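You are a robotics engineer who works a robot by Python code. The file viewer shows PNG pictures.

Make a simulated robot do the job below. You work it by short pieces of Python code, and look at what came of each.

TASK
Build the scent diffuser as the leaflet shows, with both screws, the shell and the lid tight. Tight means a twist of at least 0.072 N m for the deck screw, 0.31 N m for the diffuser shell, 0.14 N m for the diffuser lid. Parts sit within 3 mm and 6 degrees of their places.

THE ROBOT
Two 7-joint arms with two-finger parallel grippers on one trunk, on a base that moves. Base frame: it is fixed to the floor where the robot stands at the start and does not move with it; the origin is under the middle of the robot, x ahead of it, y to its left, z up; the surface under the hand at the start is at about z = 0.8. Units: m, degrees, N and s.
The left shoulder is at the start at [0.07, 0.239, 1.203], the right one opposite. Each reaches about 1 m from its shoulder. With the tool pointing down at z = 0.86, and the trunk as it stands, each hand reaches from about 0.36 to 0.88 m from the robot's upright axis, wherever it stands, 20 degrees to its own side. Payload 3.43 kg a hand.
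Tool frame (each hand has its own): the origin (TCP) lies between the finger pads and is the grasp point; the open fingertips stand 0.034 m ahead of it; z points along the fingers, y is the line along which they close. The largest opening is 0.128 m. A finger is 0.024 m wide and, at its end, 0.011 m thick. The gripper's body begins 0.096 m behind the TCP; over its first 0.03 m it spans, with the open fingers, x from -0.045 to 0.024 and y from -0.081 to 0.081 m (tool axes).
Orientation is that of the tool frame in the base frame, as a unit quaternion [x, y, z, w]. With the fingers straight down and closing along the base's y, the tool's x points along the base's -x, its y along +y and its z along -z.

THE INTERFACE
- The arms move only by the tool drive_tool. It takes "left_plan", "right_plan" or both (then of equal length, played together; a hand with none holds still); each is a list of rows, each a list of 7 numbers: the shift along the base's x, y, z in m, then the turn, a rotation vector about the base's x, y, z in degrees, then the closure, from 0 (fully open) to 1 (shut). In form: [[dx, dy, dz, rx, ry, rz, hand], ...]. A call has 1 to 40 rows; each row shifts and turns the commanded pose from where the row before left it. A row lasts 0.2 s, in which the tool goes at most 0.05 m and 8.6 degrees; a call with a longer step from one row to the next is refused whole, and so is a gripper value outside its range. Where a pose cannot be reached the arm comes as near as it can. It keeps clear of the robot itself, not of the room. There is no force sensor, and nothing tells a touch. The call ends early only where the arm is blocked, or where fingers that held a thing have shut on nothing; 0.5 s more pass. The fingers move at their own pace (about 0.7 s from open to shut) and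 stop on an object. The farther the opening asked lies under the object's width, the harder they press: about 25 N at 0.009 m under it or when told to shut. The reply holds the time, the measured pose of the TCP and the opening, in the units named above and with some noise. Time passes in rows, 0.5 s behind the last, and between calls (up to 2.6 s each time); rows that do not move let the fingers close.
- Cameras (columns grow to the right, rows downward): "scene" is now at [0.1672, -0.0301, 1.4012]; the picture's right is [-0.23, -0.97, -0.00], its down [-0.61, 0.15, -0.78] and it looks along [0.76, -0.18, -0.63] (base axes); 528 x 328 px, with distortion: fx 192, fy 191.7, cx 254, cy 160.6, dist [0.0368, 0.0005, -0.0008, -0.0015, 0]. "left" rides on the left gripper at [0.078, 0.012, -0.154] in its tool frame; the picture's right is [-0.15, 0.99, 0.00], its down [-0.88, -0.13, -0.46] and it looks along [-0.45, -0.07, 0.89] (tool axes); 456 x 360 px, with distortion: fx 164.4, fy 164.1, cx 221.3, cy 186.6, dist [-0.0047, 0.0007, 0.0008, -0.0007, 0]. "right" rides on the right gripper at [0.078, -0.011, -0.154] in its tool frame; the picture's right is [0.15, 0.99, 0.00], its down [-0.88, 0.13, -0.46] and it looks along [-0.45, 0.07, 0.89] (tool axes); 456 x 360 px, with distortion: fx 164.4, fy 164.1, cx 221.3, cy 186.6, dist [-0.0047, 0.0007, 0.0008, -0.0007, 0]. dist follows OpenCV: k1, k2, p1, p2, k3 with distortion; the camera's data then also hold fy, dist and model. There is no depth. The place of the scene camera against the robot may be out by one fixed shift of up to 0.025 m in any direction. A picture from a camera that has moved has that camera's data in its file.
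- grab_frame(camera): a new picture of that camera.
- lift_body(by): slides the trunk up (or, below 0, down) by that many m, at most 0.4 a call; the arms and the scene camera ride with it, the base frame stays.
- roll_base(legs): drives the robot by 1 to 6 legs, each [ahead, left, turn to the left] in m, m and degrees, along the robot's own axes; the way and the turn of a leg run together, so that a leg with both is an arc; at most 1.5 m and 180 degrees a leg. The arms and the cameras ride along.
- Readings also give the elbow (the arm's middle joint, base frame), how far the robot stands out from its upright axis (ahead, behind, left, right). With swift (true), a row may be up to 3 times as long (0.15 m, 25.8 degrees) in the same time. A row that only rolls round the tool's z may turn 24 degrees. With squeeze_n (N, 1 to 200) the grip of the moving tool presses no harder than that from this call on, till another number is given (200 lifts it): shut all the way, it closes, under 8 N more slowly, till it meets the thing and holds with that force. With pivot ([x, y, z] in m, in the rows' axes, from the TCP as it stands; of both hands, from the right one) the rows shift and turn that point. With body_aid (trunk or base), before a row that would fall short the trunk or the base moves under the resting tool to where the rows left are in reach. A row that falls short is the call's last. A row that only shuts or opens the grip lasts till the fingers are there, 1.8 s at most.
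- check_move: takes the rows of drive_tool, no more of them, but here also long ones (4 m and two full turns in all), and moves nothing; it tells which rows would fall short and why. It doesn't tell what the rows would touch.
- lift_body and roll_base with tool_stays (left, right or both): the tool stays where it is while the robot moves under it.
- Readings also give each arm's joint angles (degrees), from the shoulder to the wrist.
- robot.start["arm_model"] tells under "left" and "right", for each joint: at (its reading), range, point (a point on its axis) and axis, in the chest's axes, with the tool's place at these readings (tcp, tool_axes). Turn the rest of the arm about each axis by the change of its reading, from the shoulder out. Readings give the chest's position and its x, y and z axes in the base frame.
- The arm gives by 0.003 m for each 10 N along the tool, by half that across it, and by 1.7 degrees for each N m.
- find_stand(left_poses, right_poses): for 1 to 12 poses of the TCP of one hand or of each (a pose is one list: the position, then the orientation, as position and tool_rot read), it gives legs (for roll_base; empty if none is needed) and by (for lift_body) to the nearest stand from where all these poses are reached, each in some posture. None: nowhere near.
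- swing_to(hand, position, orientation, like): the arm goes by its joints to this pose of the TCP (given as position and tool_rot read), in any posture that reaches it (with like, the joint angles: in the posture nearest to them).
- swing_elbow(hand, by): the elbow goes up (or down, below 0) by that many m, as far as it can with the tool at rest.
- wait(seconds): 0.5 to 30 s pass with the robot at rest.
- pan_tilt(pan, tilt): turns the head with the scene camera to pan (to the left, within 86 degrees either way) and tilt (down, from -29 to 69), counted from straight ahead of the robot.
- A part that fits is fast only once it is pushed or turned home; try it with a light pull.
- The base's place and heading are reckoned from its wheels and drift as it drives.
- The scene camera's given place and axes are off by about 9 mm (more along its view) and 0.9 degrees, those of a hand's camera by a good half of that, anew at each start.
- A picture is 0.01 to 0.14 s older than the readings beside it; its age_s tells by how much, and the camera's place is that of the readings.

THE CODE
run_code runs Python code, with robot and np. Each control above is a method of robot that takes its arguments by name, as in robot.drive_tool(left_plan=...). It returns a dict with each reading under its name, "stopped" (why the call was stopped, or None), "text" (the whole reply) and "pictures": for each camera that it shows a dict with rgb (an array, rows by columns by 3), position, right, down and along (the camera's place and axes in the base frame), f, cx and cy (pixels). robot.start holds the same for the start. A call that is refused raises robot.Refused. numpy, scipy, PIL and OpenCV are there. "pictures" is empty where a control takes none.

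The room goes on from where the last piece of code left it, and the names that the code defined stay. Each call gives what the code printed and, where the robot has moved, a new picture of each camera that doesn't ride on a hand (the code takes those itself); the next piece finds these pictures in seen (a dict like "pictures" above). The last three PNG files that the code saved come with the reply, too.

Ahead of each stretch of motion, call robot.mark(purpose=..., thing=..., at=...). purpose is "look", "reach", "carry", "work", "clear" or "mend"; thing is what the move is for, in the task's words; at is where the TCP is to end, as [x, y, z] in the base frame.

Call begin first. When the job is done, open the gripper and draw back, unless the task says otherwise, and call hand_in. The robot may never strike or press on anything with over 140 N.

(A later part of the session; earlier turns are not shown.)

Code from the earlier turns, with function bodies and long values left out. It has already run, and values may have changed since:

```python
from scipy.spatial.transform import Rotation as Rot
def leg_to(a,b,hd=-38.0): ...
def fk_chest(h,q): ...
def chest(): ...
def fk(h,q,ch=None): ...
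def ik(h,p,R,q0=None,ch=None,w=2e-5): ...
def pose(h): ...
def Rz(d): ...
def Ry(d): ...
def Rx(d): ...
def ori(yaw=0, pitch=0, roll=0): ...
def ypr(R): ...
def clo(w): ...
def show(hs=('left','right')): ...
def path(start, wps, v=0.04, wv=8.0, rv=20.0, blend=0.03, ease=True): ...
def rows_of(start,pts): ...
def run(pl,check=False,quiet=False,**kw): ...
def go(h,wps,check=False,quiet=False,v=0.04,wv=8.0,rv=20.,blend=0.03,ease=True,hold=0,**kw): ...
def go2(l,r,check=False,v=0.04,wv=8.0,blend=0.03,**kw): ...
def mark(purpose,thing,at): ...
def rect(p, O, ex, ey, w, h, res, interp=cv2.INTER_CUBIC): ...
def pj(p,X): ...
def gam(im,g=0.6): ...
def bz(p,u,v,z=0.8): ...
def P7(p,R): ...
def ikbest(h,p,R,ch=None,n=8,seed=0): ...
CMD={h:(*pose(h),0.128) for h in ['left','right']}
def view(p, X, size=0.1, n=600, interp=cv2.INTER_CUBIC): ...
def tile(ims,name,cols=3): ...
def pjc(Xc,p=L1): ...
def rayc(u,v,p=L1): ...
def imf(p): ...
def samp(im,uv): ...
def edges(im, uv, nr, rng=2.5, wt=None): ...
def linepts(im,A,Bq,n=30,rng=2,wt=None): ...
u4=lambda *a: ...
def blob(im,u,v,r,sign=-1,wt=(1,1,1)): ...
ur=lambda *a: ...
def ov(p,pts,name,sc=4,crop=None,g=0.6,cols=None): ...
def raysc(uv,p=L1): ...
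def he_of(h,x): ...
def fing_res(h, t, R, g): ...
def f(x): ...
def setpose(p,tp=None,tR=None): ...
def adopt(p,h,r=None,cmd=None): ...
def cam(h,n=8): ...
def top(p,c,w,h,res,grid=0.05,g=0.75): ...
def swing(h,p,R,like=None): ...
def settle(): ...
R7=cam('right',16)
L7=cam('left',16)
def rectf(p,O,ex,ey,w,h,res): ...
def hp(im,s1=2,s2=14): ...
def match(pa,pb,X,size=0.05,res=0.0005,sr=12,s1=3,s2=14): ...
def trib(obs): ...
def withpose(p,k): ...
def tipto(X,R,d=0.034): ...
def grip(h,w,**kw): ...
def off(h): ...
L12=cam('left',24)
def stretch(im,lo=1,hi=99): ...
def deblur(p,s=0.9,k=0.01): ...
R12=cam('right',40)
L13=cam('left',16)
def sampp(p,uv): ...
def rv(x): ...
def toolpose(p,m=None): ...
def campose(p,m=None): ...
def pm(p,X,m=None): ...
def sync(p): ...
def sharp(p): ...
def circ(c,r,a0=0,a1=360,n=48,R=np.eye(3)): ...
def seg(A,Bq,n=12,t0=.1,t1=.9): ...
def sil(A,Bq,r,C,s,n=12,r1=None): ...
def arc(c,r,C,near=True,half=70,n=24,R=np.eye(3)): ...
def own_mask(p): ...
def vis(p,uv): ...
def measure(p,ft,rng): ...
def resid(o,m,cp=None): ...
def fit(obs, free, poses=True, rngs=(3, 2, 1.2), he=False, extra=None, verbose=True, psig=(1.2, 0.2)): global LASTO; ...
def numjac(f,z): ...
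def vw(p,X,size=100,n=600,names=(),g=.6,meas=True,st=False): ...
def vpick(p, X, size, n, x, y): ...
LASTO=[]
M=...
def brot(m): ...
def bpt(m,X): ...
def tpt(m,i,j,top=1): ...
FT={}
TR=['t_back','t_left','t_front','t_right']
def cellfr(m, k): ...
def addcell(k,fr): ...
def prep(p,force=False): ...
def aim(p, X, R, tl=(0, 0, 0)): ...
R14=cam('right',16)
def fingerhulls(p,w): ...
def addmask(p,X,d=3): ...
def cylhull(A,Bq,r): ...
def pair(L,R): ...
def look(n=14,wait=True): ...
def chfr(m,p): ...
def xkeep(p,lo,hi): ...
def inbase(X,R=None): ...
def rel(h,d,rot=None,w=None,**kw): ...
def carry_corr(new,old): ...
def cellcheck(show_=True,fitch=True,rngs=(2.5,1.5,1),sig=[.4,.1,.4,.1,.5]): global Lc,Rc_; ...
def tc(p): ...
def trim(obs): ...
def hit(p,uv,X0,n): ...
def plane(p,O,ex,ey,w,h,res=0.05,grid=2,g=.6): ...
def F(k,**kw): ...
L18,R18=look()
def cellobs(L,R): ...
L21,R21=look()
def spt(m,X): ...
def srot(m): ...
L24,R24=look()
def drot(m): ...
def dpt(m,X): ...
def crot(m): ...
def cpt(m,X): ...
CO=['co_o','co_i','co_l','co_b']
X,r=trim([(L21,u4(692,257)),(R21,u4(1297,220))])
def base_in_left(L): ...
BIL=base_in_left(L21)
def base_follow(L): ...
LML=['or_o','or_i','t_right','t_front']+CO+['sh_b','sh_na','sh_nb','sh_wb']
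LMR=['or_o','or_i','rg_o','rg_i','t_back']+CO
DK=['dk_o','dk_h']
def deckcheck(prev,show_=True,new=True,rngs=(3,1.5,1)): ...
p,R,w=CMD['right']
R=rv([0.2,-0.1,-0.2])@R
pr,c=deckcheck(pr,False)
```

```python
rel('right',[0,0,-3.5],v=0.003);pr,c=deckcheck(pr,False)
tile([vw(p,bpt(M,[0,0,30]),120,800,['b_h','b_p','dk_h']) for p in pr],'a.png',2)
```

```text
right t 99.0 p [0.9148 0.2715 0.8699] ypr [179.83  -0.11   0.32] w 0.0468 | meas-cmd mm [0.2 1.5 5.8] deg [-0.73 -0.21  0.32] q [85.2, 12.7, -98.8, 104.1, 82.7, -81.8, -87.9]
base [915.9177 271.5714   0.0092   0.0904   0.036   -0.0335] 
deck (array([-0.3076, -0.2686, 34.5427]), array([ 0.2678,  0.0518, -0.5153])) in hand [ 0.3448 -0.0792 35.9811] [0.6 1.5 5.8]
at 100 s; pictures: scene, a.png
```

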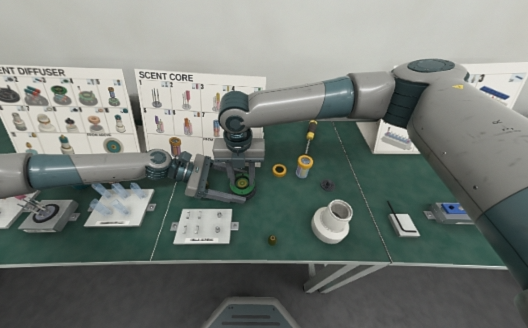

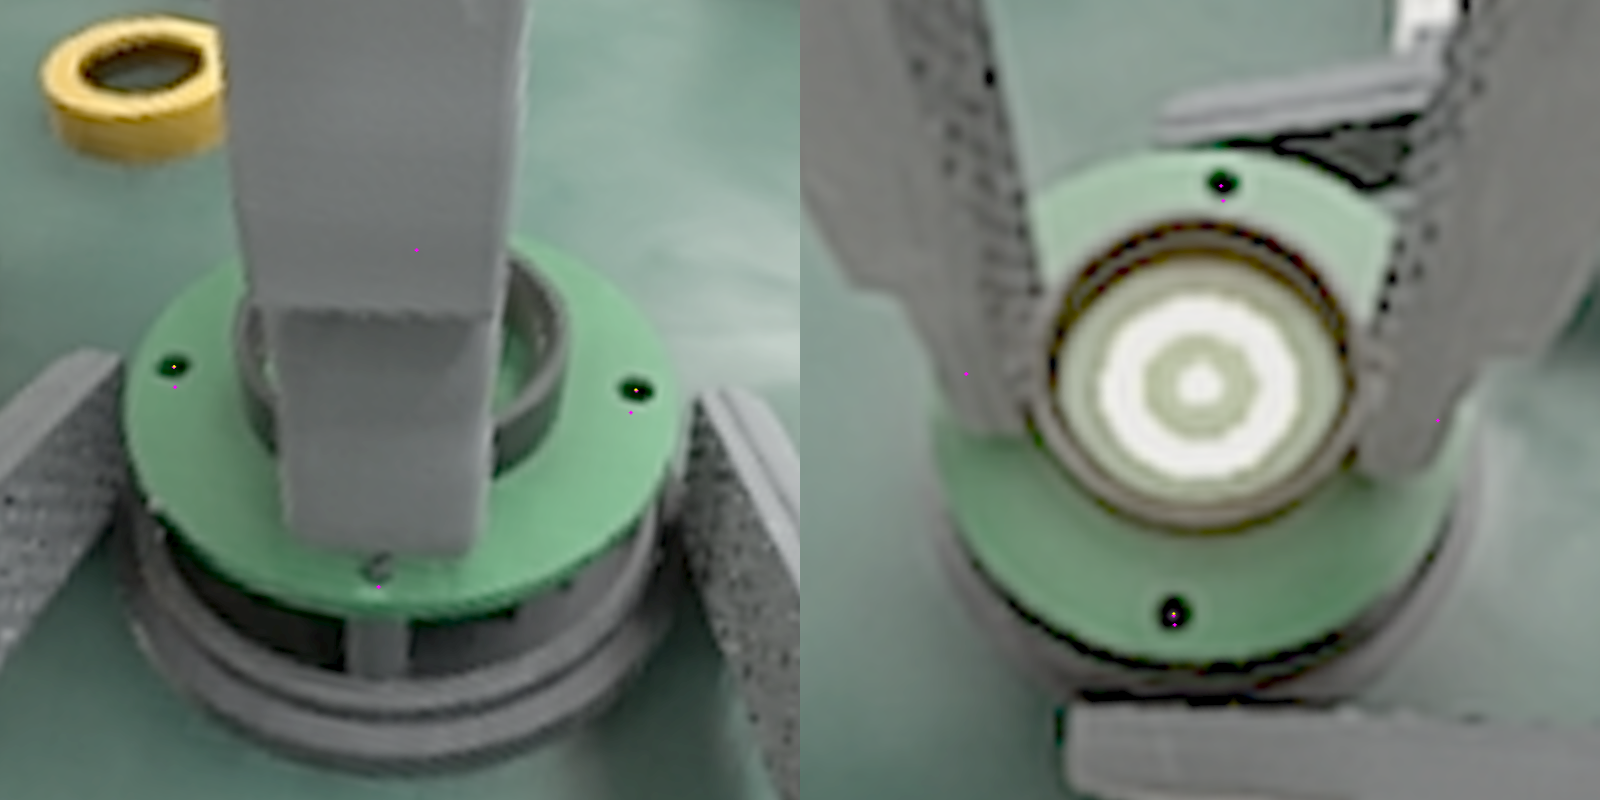

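```python
mark('clear','deck',[0.87,0.29,0.89])
rel('right',[0,0,5.0],v=0.004)
p,R,w=CMD['right']
run({'right':[(p,R,0.054)]+path((p,R,0.054),[(p+[0,0,0.025],)],v=0.012)})
L25,R25=look();carry_corr((L25,R25),pr);pair(L25,R25);pr,c=deckcheck((L25,R25),False,False)
tile([vw(p,bpt(M,[0,0,30]),120,800,['b_h','b_p','dk_h']) for p in pr],'a.png',2)
tile([vw(p,X,36,450,st=True,g=1) for X in ([772,331,820],[815,331,820]) for p in(L25,L12,R14,R18)],'b.png',4)
```

```text
right t 100.1 p [0.9148 0.2713 0.8701] ypr [179.83  -0.04   0.11] w 0.0471 | meas-cmd mm [0.2 1.4 1. ] deg [-0.51 -0.14  0.32] q [85.2, 13.0, -98.7, 104.3, 82.7, -81.7, -87.9]
right t 102.0 p [0.9144 0.2714 0.8942] ypr [179.21  -0.22  -0.08] w 0.0539 | meas-cmd mm [-0.2  1.5  0.1] deg [-0.33 -0.31 -0.29] q [87.0, 13.3, -97.0, 105.4, 84.9, -83.2, -87.0]
base [915.7437 271.7845   0.0158   0.1457   0.0017  -0.0056] 
deck (array([-0.2394, -0.0263, 33.438 ]), array([ 0.1583, -0.0774, -0.4118])) in hand [ 1.5836 -0.6171 61.8386] [-0.8  1.   0.6]
at 102 s; pictures: scene, a.png, b.png
```

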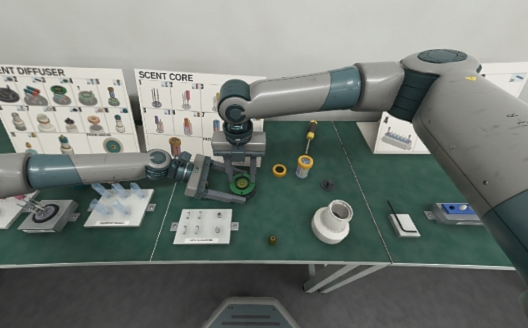

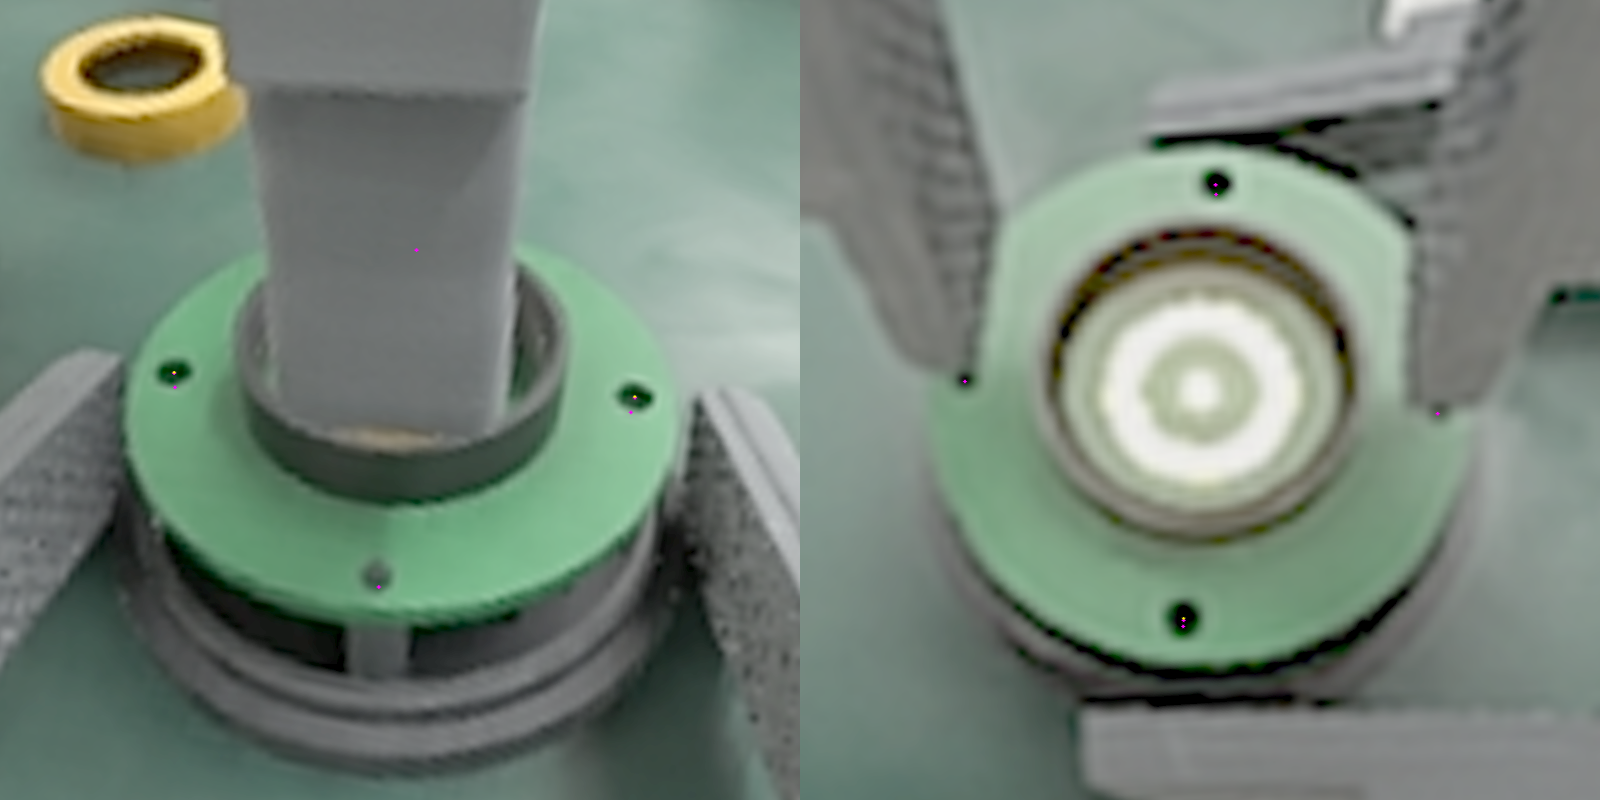

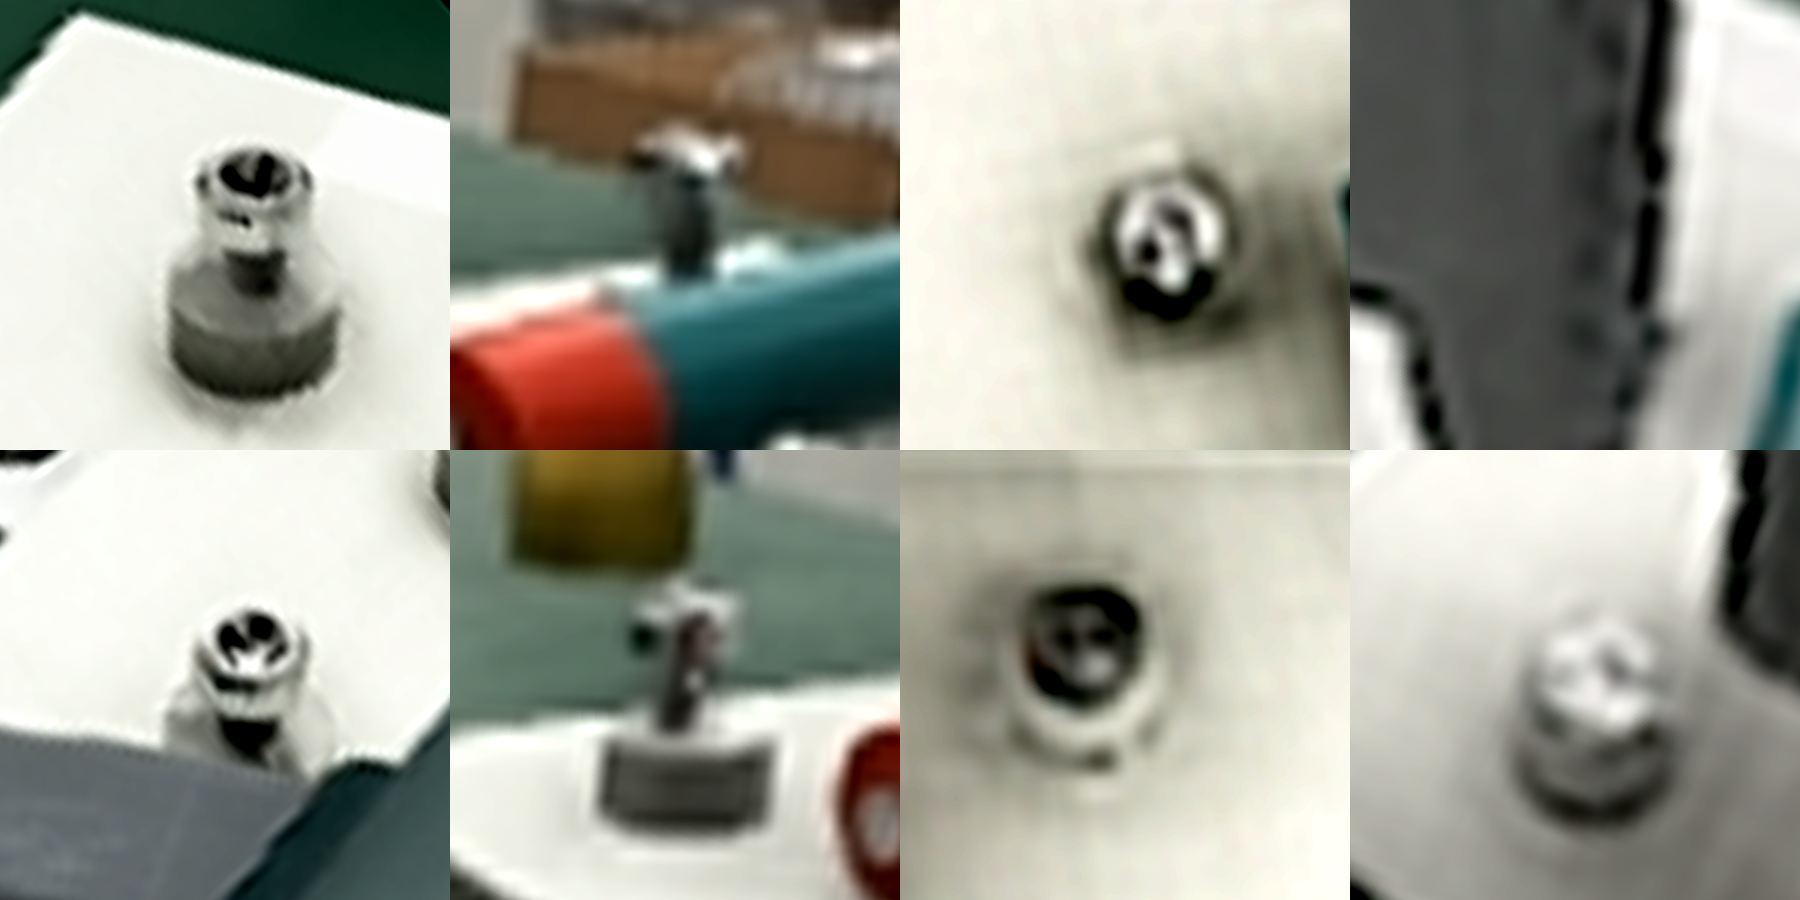

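```python
DIB=inbase(dpt(M,[0,0,0]));M['dz']=float(DIB[2])
def dpt(m,X): return bpt(m,np.array(X,float)+[0,0,m['dz']])
def drot(m): return brot(m)
X1=[772,331,820];X2s=[815,331,820]
print(trim([(L25,vpick(L25,X1,36,450,255,178)),(L12,vpick(L12,X1,36,450,238,143)),(R14,vpick(R14,X1,36,450,268,228))]))
print(trim([(L25,vpick(L25,X2s,36,450,251,190)),(L12,vpick(L12,X2s,36,450,238,150)),(R14,vpick(R14,X2s,36,450,185,185)),(R18,vpick(R18,X2s,36,450,252,212))]))
M['s1']=np.array([772.,329.5,827]);M['s2']=np.array([815.,329.5,827]);M['hs']=np.array([6.8,6.,4.,3.1])
SN={}
for k in('s1','s2'):
    FT[k+'_b']=dict(f=lambda m,C,p,k=k:arc([*m[k][:2],m['zt']+m['tray'][5]],m['hs'][0],C,True,70,14),wt=(-1,-1,-1),abs=True,th=25)
    for s,n in((1,'l'),(-1,'r')): FT[k+'_'+n]=dict(f=lambda m,C,p,k=k,s=s:sil([*m[k][:2],810],[*m[k][:2],814],m['hs'][0],C,s,5),wt=(1,1,1),abs=True,th=25)
    SN[k]=[k+'_b',k+'_l',k+'_r']
fit([(L25,SN['s1']),(L13,SN['s1']),(L12,SN['s2']),(R18,SN['s2']),(L7,['s1_b','s2_b']),(R12,['s1_b','s2_b'])],dict(s1=[2,2,.01],s2=[2,2,.01],hs=[1,.01,.01,.01]),poses=False,rngs=(2,1.2))
def scr(k): return [circ([*M[k][:2],M[k][2]-z],r,n=16)[0] for z,r in((0,3),(3.1,4),(11.8,2),(11.8,6.8))]
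tile([vw(p,[*M[k][:2],820],30,450,SN[k]+scr(k),st=True,g=1) for k in('s1','s2') for p in(L25,L12,R14,L13 if k=='s1' else R18)],'b.png',4)
```

```text
(array([772.9069, 334.1493, 827.0577]), [array([ 0.5, -0.1]), array([-0.1, -0.1]), array([-0.2, -0.2])])
(array([815.7806, 334.02  , 827.2027]), [array([ 0.2, -0.1]), array([0.3, 0.4]), array([1.1, 0.1]), array([ 0. , -0.9])])
s1 [773.36 330.65 827.  ] +- [0.26 0.24 0.01]
s2 [815.94 334.31 827.  ] +- [0.15 0.16 0.01]
hs [6.85 6.   4.   3.1 ] +- [0.11 0.01 0.01 0.01]
P70 left s1_b:6/0.16 s1_l:3/2.31 s1_r:5/1.44
P3 left s1_b:0/0.00 s1_l:4/1.97 s1_r:0/0.00
P2 left s2_b:14/0.05 s2_l:3/0.11 s2_r:5/0.11
P36 right s2_b:14/0.06 s2_l:5/0.26 s2_r:3/0.52
P1 left s1_b:12/0.18 s2_b:14/0.04
P5 right s1_b:7/0.60 s2_b:14/0.04
at 102 s; pictures: b.png
```

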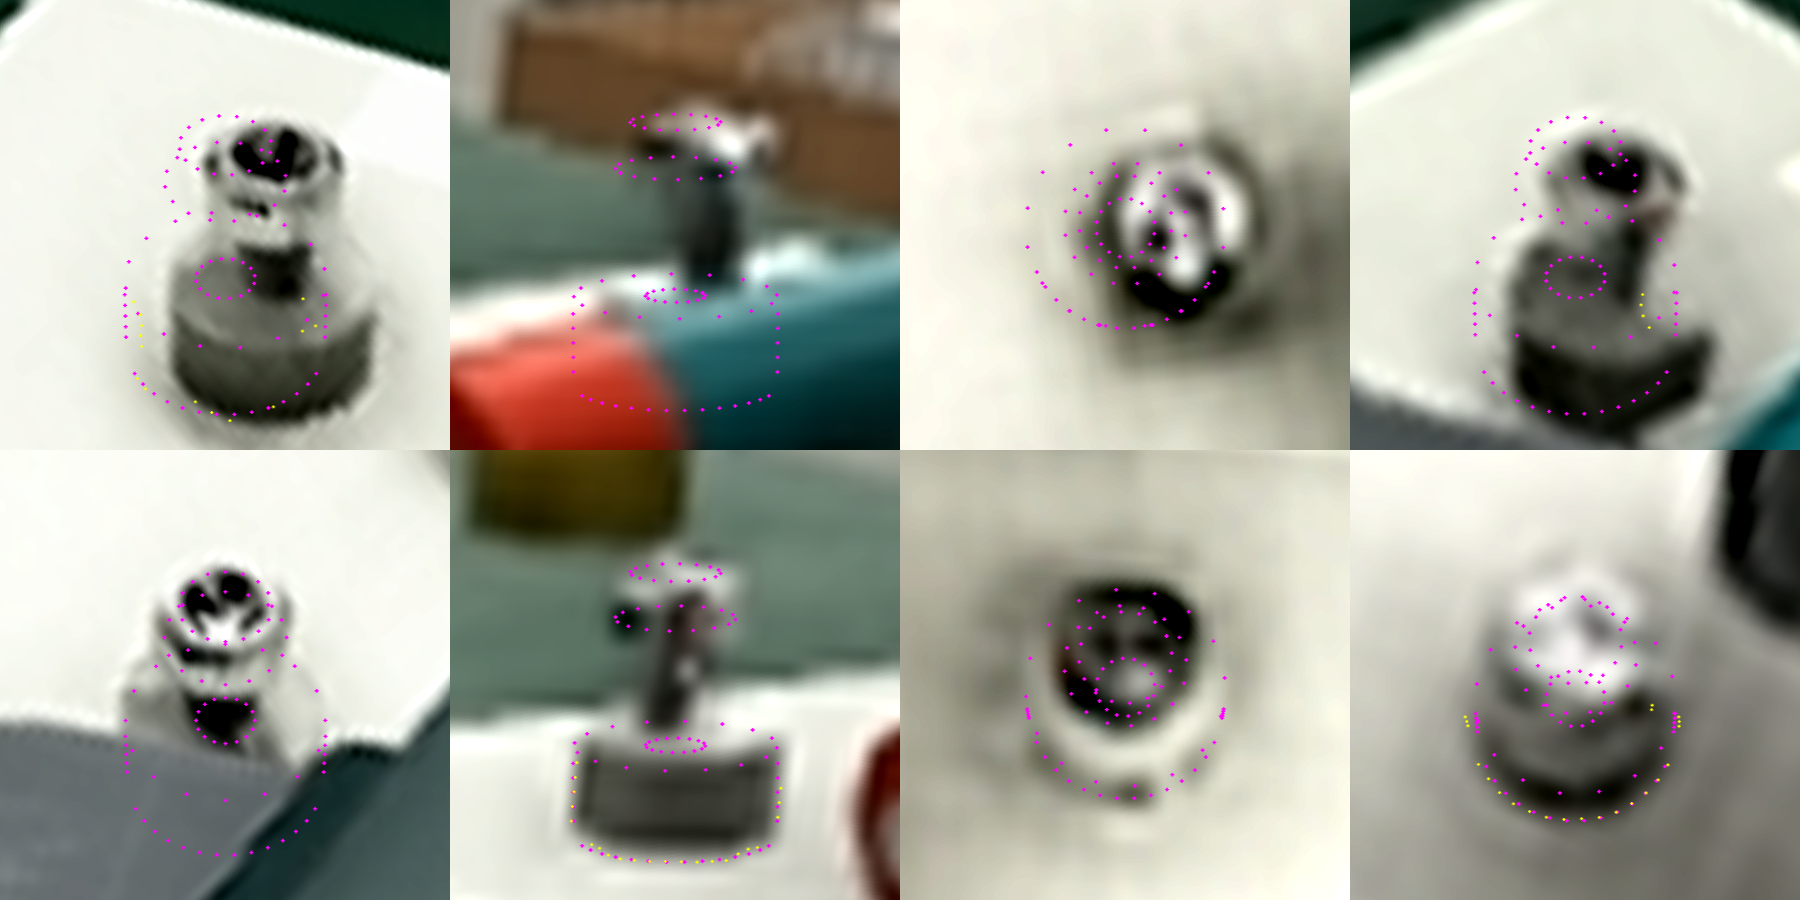

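```python
print(trim([(L21,u4(312,853)),(R12,u4(430,333))]),hit(R21,u4(100,203),[0,0,800],np.array([0,0,1.])))
M['s1']=np.array([772.9,334.2,827.6]);M['s2']=np.array([815.85,334.2,827.6])
XS=np.r_[M['s2'][:2],823.5]
ts=(XS+[0,0,34+9]-[0.8,-0.5,1.5])/1000
mark('reach','deck screw',ts-[0,0,0.009])
go('right',[([0.85,0.30,0.895],ori(180),0.03),(ts+[0,0,0.015],None,0.02),(ts,)],v=0.03)
def tipcheck(X,names,n=10,wait=True):
    L,R=look(n,wait);fit([(R,names)],{},rngs=(3,1.5,1),verbose=False);tp,tR=toolpose(R);e=tp+tR[:,2]*34-X;print('tip err',e,ypr(tR),tc(R),sum(o['ok'].sum() for o in LASTO));return L,R,e
L26,R26,e=tipcheck(XS,TR+['dk_o','dk_g','dk_h'])
tile([vw(p,XS,60,700,scr('s2'),g=.8) for p in(L26,R26)],'a.png',2)
```

```text
(array([1039.6086,  317.7711,  842.6936]), [array([ 1.1, -0.3]), array([-0.8, -0.2])]) [1016.5462  332.6019  800.    ]
right t 104.1 p [0.8152 0.3343 0.8643] ypr [179.83   0.07   0.15] w 0.02 | meas-cmd mm [ 0.1 -0.4 -0.7] deg [-0.15  0.07 -0.17] q [83.7, 3.3, -99.8, 112.1, 80.1, -83.1, -70.2]
tip err [0.9748 0.0779 7.4323] [179.9009   0.0332  -0.0185] [ 1.8 -0.4 -0.1] 94
at 105 s; pictures: scene, a.png
```

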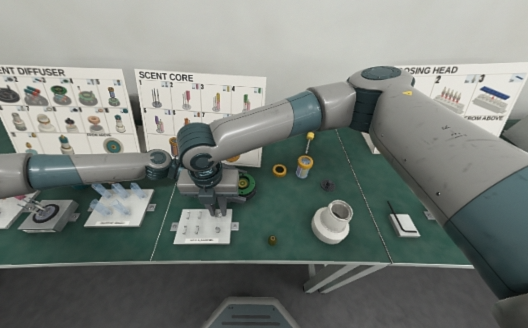

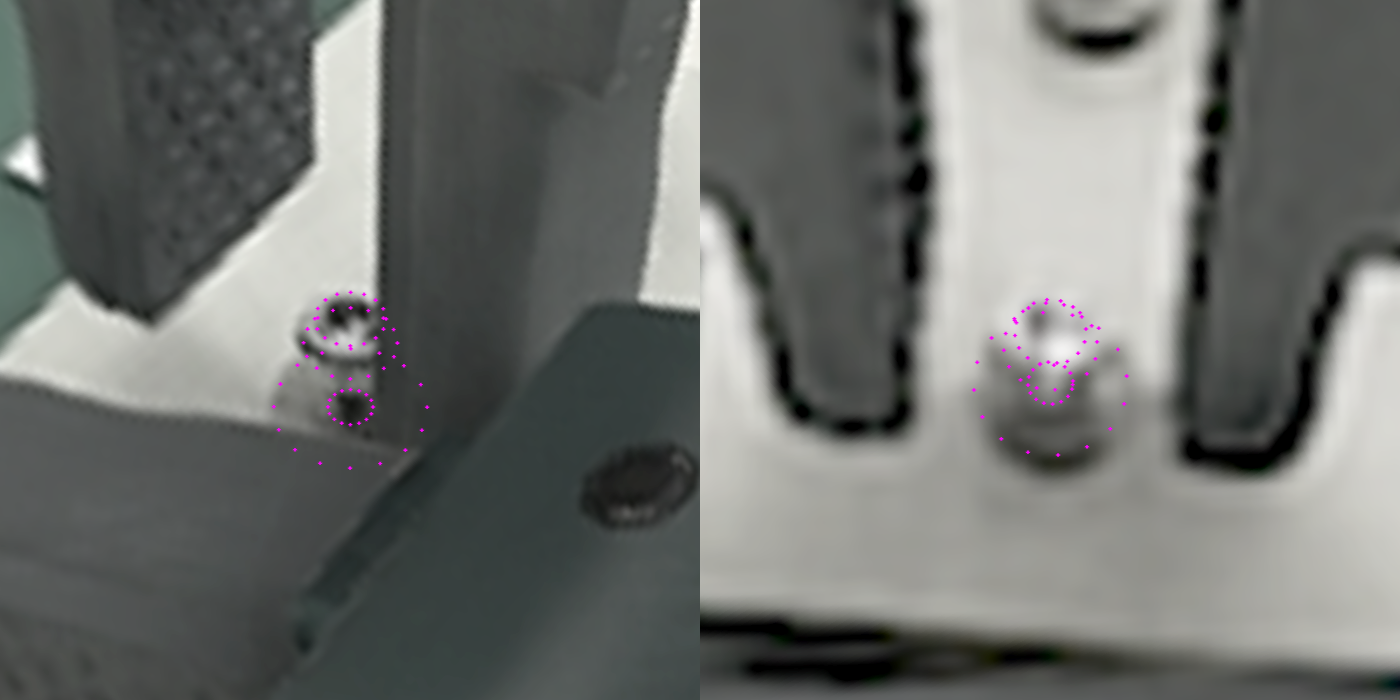

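```python
rel('right',[-0.5,0,-8.0],w=0.0135,v=0.005)
L27,R27,e=tipcheck(XS,TR+['dk_o','dk_g','dk_h'])
if abs(e[1])<0.9 and -1.5<e[2]<0.9:
    grip('right',0);L28,R28,e=tipcheck(XS,TR+['dk_o','dk_g','dk_h'],wait=False)
    mark('carry','deck screw',bpt(M,[34.2,0,79])/1000)
    p=CMD['right'][0]
    pa=path(CMD['right'],[(p+[0,0,0.012],)],v=0.005,ease=False)
    run({'right':pa+path(pa[-1],[(p+[0,0,0.05],),([0.86,0.30,0.925],)],v=0.025)})
    L29,R29=look();carry_corr((L29,),(L25,));pair(L29,R29)
    fit([(L29,LML+DK+['dk_g']),(R29,LMR+DK+['dk_g']+TR)],dict(base=[2,2,.3,1,.3,.3]),verbose=False)
    tp,tR=toolpose(R29)
    tile([vw(p,tp+tR@[0,0,38],45,700,[tp+np.array([[0,0,z] for z in range(34,52,2)])@tR.T],g=.8) for p in(L29,R29)],'a.png',2)
```

```text
right t 105.7 p [0.8169 0.3359 0.8561] ypr [179.83   0.11   0.04] w 0.015 | meas-cmd mm [ 2.3  1.2 -0.9] deg [-0.04  0.11 -0.17] q [83.0, 3.2, -100.4, 111.5, 79.3, -82.7, -70.5]
tip err [ 1.2393  0.4278 -1.2094] [179.905    0.134    0.0311] [ 2.6 -0.1 -0.7] 88
right t 106.8 p [0.8168 0.3356 0.8562] ypr [179.83   0.22   0.07] w 0.008 | meas-cmd mm [ 2.3  0.9 -0.8] deg [-0.07  0.22 -0.17] q [83.0, 3.2, -100.4, 111.5, 79.4, -82.7, -70.5]
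tip err [ 1.2549  0.2515 -1.1142] [179.9013   0.2111   0.0911] [ 2.7 -0.2 -0.6] 90
right t 108.9 p [0.861  0.302  0.9246] ypr [179.83   0.22   0.07] w 0.0081 | meas-cmd mm [ 1.   2.  -0.4] deg [-0.07  0.22 -0.17] q [88.8, 9.0, -95.5, 111.1, 86.7, -85.2, -77.8]
at 109 s; pictures: scene, a.png
```

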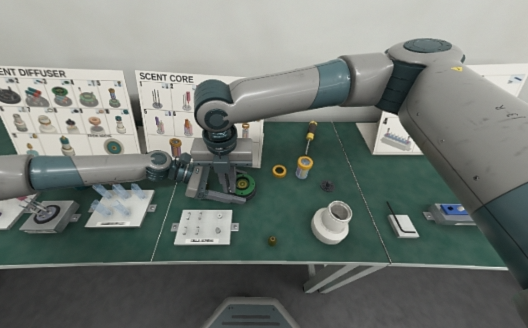

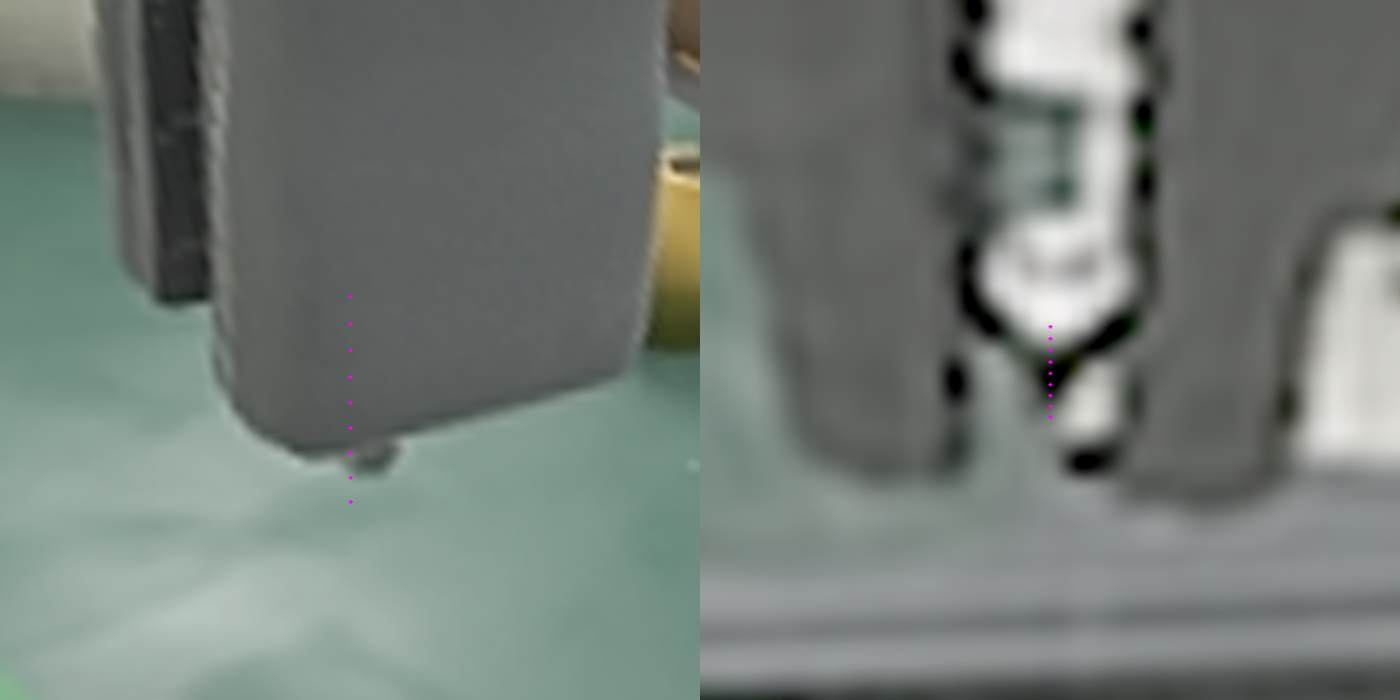

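```python
tp,tR=toolpose(R29);print(tR.T@(hit(L29,vpick(L29,tp+tR@[0,0,38],45,700,371,458),tp,tR[:,1])-tp))
STIP=np.array([-1.4,0,46.3]);HOLE=np.array([34.22,0,M['dz']]);M['doff']=np.array([-0.1,0,0])
def both(prev,n=14,wait=True,Lx=(),Rx=(),rngs=(3,1.5,1),verbose=False):
    L,R=look(n,wait);carry_corr((L,R),prev);pair(L,R)
    fit([(L,LML+DK+['dk_g','sk_b']+list(Lx)),(R,LMR+DK+['dk_g','sk_f']+list(Rx))],dict(base=[2,2,.3,1,.3,.3]),rngs=rngs,verbose=verbose)
    return L,R
def scrcheck(prev,show_=True):
    L,R=both(prev);tp,tR=toolpose(R);e=inbase(tp+tR@STIP)-HOLE;print('base',M['base'],'\ntip-hole',e,tc(R))
    if show_: tile([vw(p,bpt(M,HOLE+[0,0,5]),50,700,[tp+np.array([[STIP[0],STIP[1],z] for z in(28.7,32.4,46.3)])@tR.T,circ(bpt(M,HOLE),2.2,n=12)[0]],g=.8) for p in(L,R)],'a.png',2)
    return (L,R),e
def hide_hole(sgn):
    FT['dk_h']['f']=lambda m,C,p:dpt(m,[[s*m['dk'][2],0,-.3] for s in(1,-1) if s!=sgn])
hide_hole(1)
tq=(bpt(M,HOLE+[0,0,4])-ori(180)@STIP-[0.7,0.3,1.0])/1000
go('right',[([0.93,0.275,0.915],),(tq+[0,0,0.008],),(tq,)],v=0.02);pr,e=scrcheck((L25,R25))
```

```text
[-1.5365  0.     46.8882]
right t 111.2 p [0.9502 0.2707 0.8844] ypr [179.83   0.07   0.15] w 0.0081 | meas-cmd mm [-0.5 -0.7  2.2] deg [-0.15  0.07 -0.17] q [85.4, 12.6, -96.9, 98.2, 84.2, -82.8, -94.0]
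base [915.6019 270.9303   0.3926   0.7484  -0.1651   0.2281] 
tip-hole [-1.392  -1.7784  4.407 ] [-0.6 -1.6  1.6]
at 112 s; pictures: scene, a.png
```

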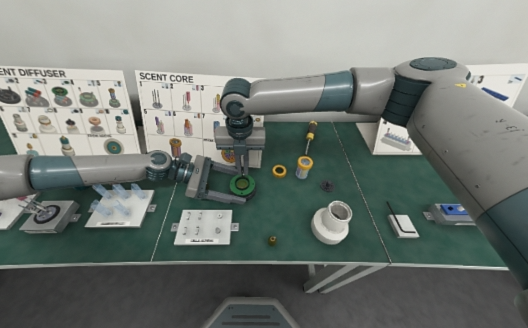

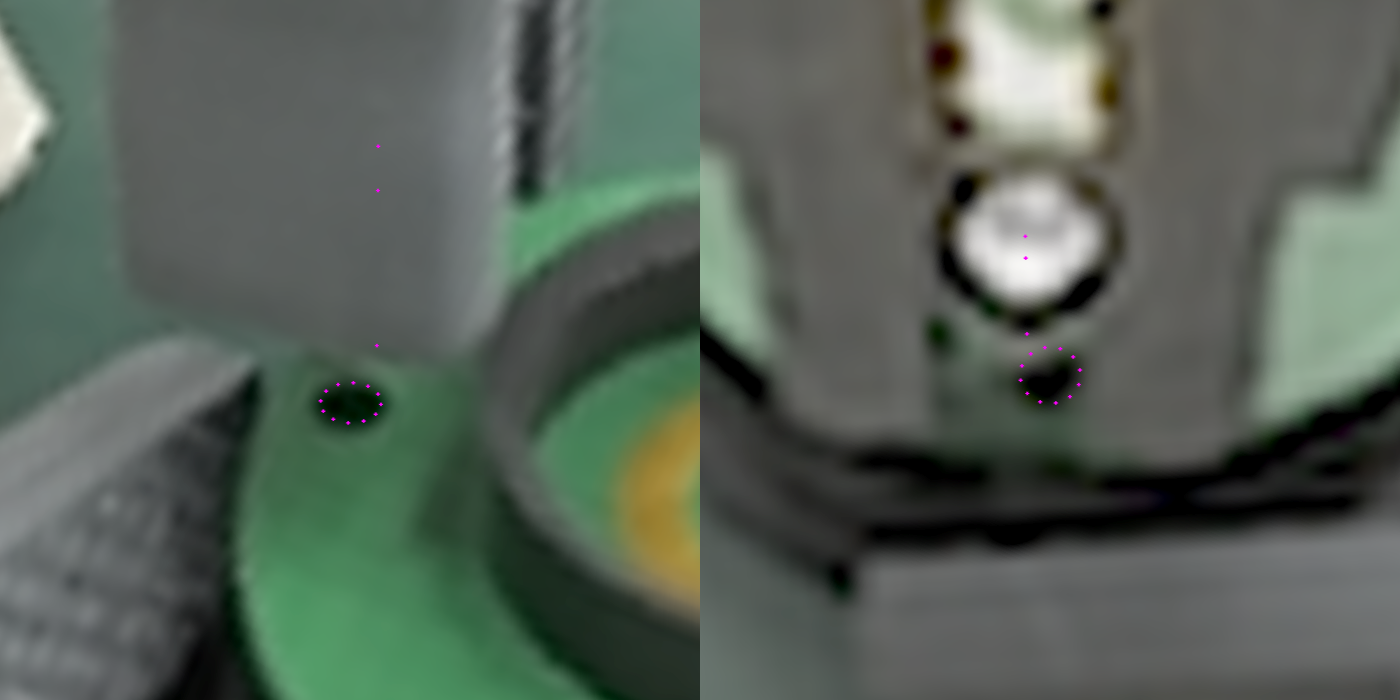

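```python
hide_hole(0)
fit([(L25,LML+DK+['sk_b']),(R25,LMR+DK+['dk_g','sk_f'])],dict(base=[2,2,.3,1,.3,.3]),verbose=False);BIL=base_in_left(L25);print(M['base'],BIL[0])
def both(prev,n=14,wait=True,Lx=(),Rx=(),rngs=(3,1.5,1),verbose=False,new=True,free={},Ln=None,Rn=None):
    L,R=look(n,wait) if new else prev
    if new: carry_corr((L,R),prev);pair(L,R)
    base_follow(L)
    def tie(m):
        tp,tR=toolpose(L,m);return np.r_[(tR.T@(bpt(m,[0,0,30])-tp)-BIL[0])/.15,Rot.from_matrix(tR@BIL[1]@brot(m).T).as_rotvec(degrees=True)/[.3,.1,.1]]
    fit([(L,(LML+DK+['dk_g','sk_b'] if Ln is None else Ln)+list(Lx)),(R,(LMR+['dk_o','dk_g','sk_f'] if Rn is None else Rn)+list(Rx))],dict(base=[2,2,.5,1,.3,.3],**free),rngs=rngs,verbose=verbose,extra=tie)
    return L,R
STIP=np.array([-1.45,0,46.5])
L,R=both(pr,new=False,verbose=True);tp,tR=toolpose(R);e=inbase(tp+tR@STIP)-HOLE;print(e)
rel('right',[-e[0]*.8,-e[1]*.8,-2.0],v=0.003);pr,e=scrcheck(pr)
```

```text
[915.5201 271.6283   0.2002   0.2339  -0.3032   0.0756] [11.9321  0.3795 19.2021]
base [915.5  270.93   0.06   0.33  -0.28   0.06] +- [0.31 0.22 0.25 0.13 0.19 0.11]
P80 [-0.7  -0.55 -0.66  0.15 -0.03  0.09] +- [0.34 0.19 0.26 0.07 0.07 0.08]
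P81 [-0.05 -0.85 -0.59  0.   -0.13  0.07] +- [0.24 0.21 0.26 0.09 0.13 0.06]
P80 left or_o:0/0.00 or_i:0/0.00 t_right:9/0.12 t_front:6/0.04 co_o:13/0.08 co_i:8/0.23 co_l:10/0.14 co_b:0/0.00 sh_b:29/0.15 sh_na:12/0.36 sh_nb:4/0.12 sh_wb:12/0.26 dk_o:26/0.18 dk_h:2/0.26 dk_g:18/0.35 sk_b:23/0.30
P81 right or_o:24/0.07 or_i:24/0.07 rg_o:14/0.14 rg_i:13/0.06 t_back:0/0.00 co_o:30/0.10 co_i:20/0.06 co_l:24/0.43 co_b:9/0.33 dk_o:13/0.08 dk_g:1/0.05 sk_f:2/0.06
[-1.2315 -1.6055  4.4401]
right t 112.3 p [0.9518 0.2724 0.8809] ypr [179.83   0.22   0.07] w 0.0081 | meas-cmd mm [ 0.1 -0.2  0.7] deg [-0.07  0.22 -0.17] q [85.1, 12.3, -97.0, 97.6, 84.1, -82.7, -94.1]
base [915.4616 270.8744   0.0767   0.3248  -0.297    0.0606] 
tip-hole [-0.3059  0.806   1.5587] [-0.7 -0.5  0.7]
at 113 s; pictures: scene, a.png
```

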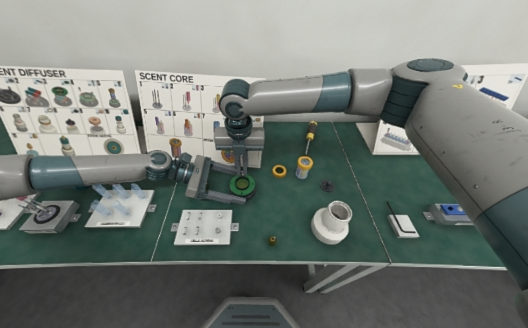

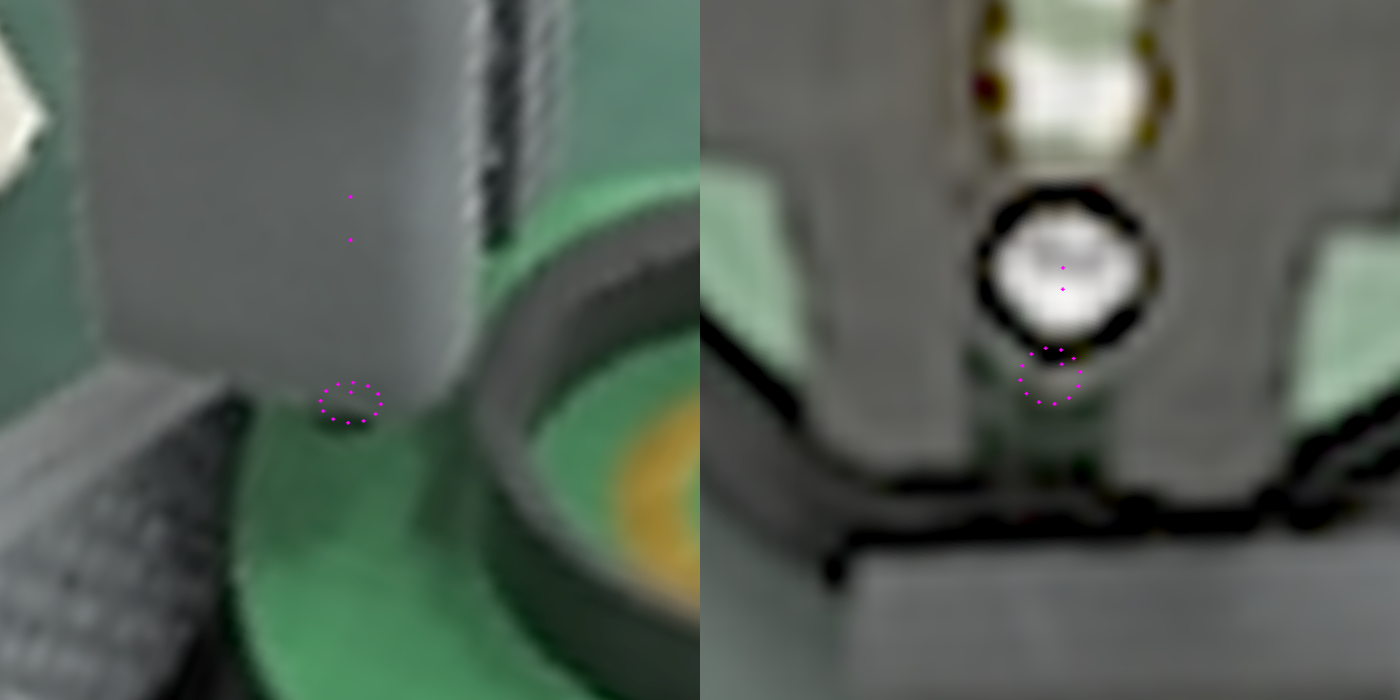

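```python
STIP[1]=0.1
rel('right',[0.2,-0.45,-0.3]);pr,e=scrcheck(pr,False)
if np.hypot(*e[:2])>0.55:
    rel('right',[-e[0]*.6,-e[1]*.6,0]);pr,e=scrcheck(pr,False)
if np.hypot(*e[:2])<0.65:
    mark('work','deck screw',bpt(M,[35.6,0,76.7])/1000)
    rel('right',[-e[0]*.4,-e[1]*.4,-e[2]-2.2],v=0.0012);pr,e=scrcheck(pr)
```

```text
right t 113.9 p [0.9517 0.2708 0.8809] ypr [179.83   0.07   0.15] w 0.0081 | meas-cmd mm [-0.1 -1.4  1. ] deg [-0.15  0.07 -0.17] q [85.1, 12.4, -97.1, 97.7, 84.0, -82.7, -94.1]
base [915.4115 270.9757   0.0724   0.3299  -0.3001   0.0566] 
tip-hole [-0.0392 -0.6225  0.812 ] [-0.7 -1.3  0.3]
right t 114.9 p [0.9521 0.2724 0.8804] ypr [179.83   0.22   0.07] w 0.0081 | meas-cmd mm [ 0.2 -0.1  0.5] deg [-0.07  0.22 -0.17] q [85.1, 12.3, -97.1, 97.6, 84.0, -82.7, -94.1]
base [915.512  270.9363   0.1383   0.3102  -0.2916   0.0592] 
tip-hole [-0.1486  0.4308  0.6384] [-0.7 -0.7  0.1]
right t 116.5 p [0.9523 0.2713 0.8761] ypr [179.83   0.22   0.07] w 0.0081 | meas-cmd mm [ 0.3 -1.1 -1. ] deg [-0.07  0.22 -0.17] q [84.8, 12.3, -97.2, 97.4, 83.8, -82.5, -94.3]
base [915.7021 271.0472   0.1111   0.2969  -0.3314   0.0603] 
tip-hole [ 0.6758 -0.3924 -1.8406] [ 0.3 -1.2  0.5]
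at 117 s; pictures: scene, a.png
```

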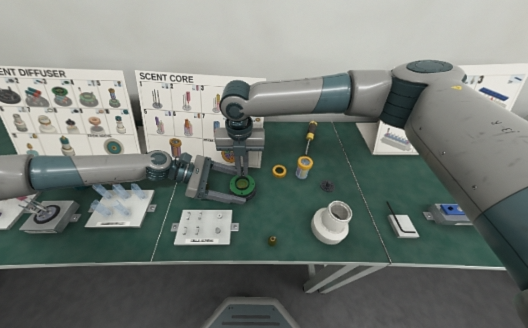

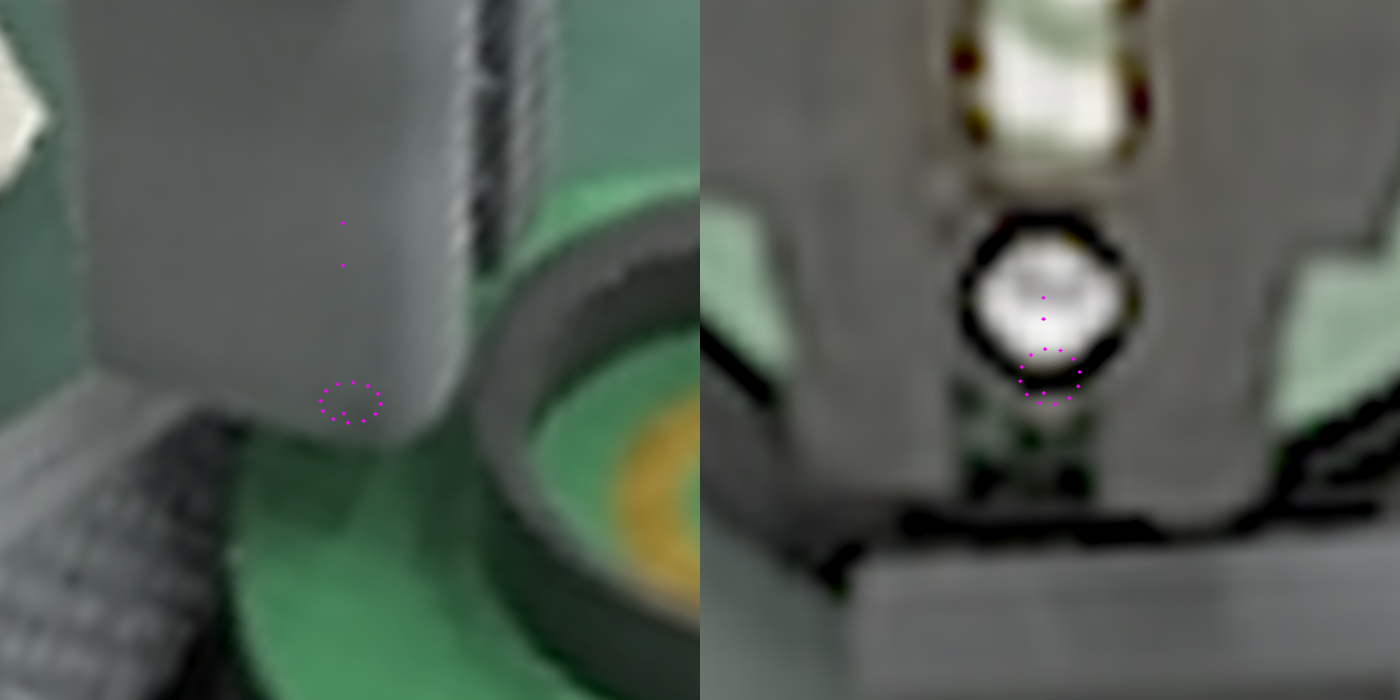

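```python
rel('right',[-0.1,0.1,-2.6],v=0.0012);pr,e=scrcheck(pr)
```

```text
right t 118.0 p [0.9527 0.2726 0.8742] ypr [179.83   0.22   0.07] w 0.0081 | meas-cmd mm [ 0.9  0.1 -0.3] deg [-0.07  0.22 -0.17] q [84.7, 12.2, -97.2, 97.2, 83.6, -82.4, -94.4]
base [915.8141 271.1585   0.1089   0.2953  -0.3146   0.0519] 
tip-hole [ 0.6036  0.3625 -3.9238] [ 0.4 -0.5  1. ]
at 118 s; pictures: scene, a.png
```

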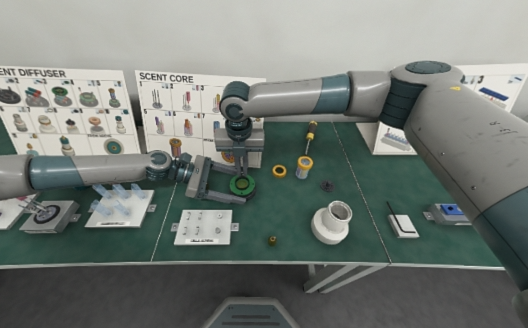

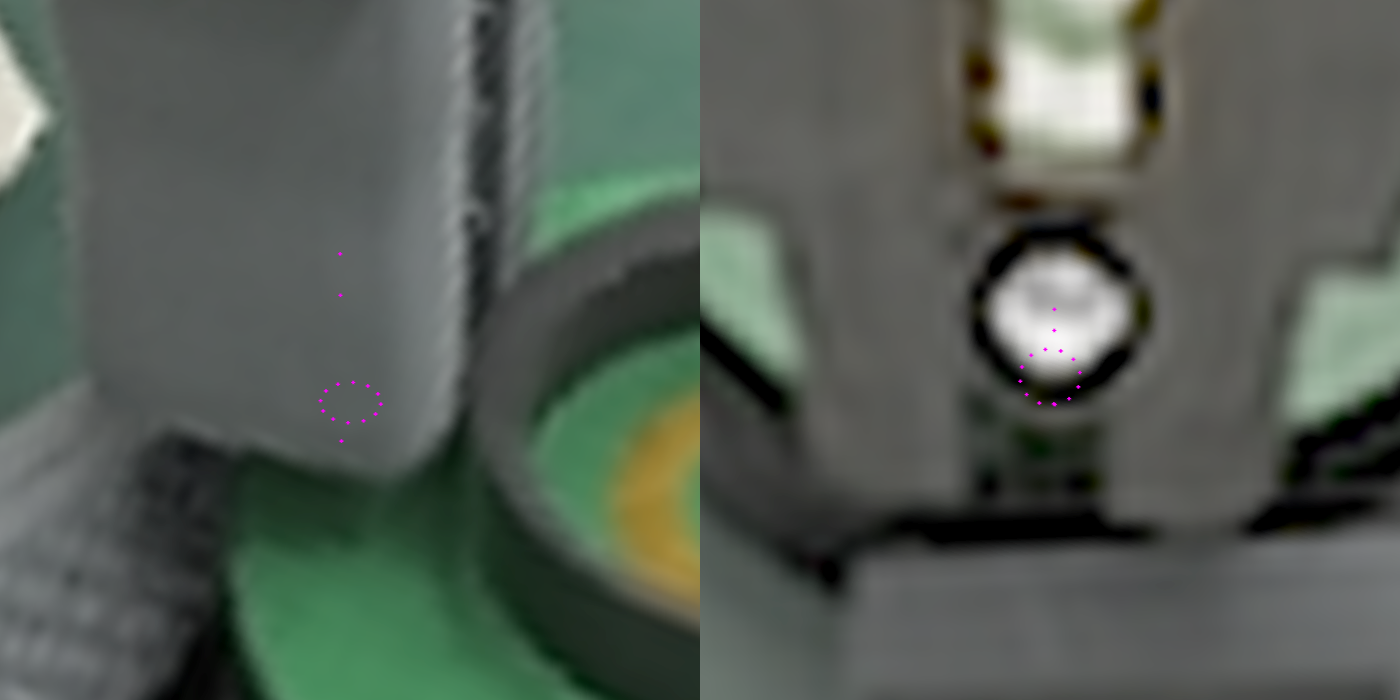

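```python
for i in range(3):
    rel('right',[0,0,-2.5],v=0.0015);pr,e=scrcheck(pr)
    if tc(pr[1])[2]>2.0 or e[2]<-10: break
```

```text
right t 119.4 p [0.9524 0.2717 0.872 ] ypr [179.83   0.22   0.07] w 0.0081 | meas-cmd mm [ 0.6 -0.8  0. ] deg [-0.07  0.22 -0.17] q [84.3, 12.2, -97.4, 97.1, 83.3, -82.2, -94.4]
base [915.8208 271.174    0.0924   0.2853  -0.3104   0.0604] 
tip-hole [ 0.1075  0.2581 -7.5895] [-0.1 -0.6 -0.2]
right t 120.5 p [0.9523 0.2732 0.8709] ypr [179.83   0.07   0.15] w 0.0081 | meas-cmd mm [0.5 0.7 1.4] deg [-0.15  0.07 -0.17] q [84.2, 12.2, -97.4, 97.2, 83.2, -82.2, -94.4]
base [915.7547 271.1904   0.103    0.3326  -0.3691   0.0801] 
tip-hole [ 0.1369  0.2438 -8.5555] [-0.2 -0.6  1.3]
right t 121.7 p [0.9523 0.2732 0.8708] ypr [179.93   0.25  -0.03] w 0.0081 | meas-cmd mm [0.5 0.7 3.8] deg [ 0.03  0.25 -0.07] q [84.2, 12.3, -97.4, 97.1, 83.2, -82.1, -94.5]
base [916.0162 271.1416   0.2401   0.3195  -0.3796   0.2378] 
tip-hole [-0.0447  0.3685 -8.7736] [-0.  -0.6  3.7]
at 122 s; pictures: scene, a.png
```

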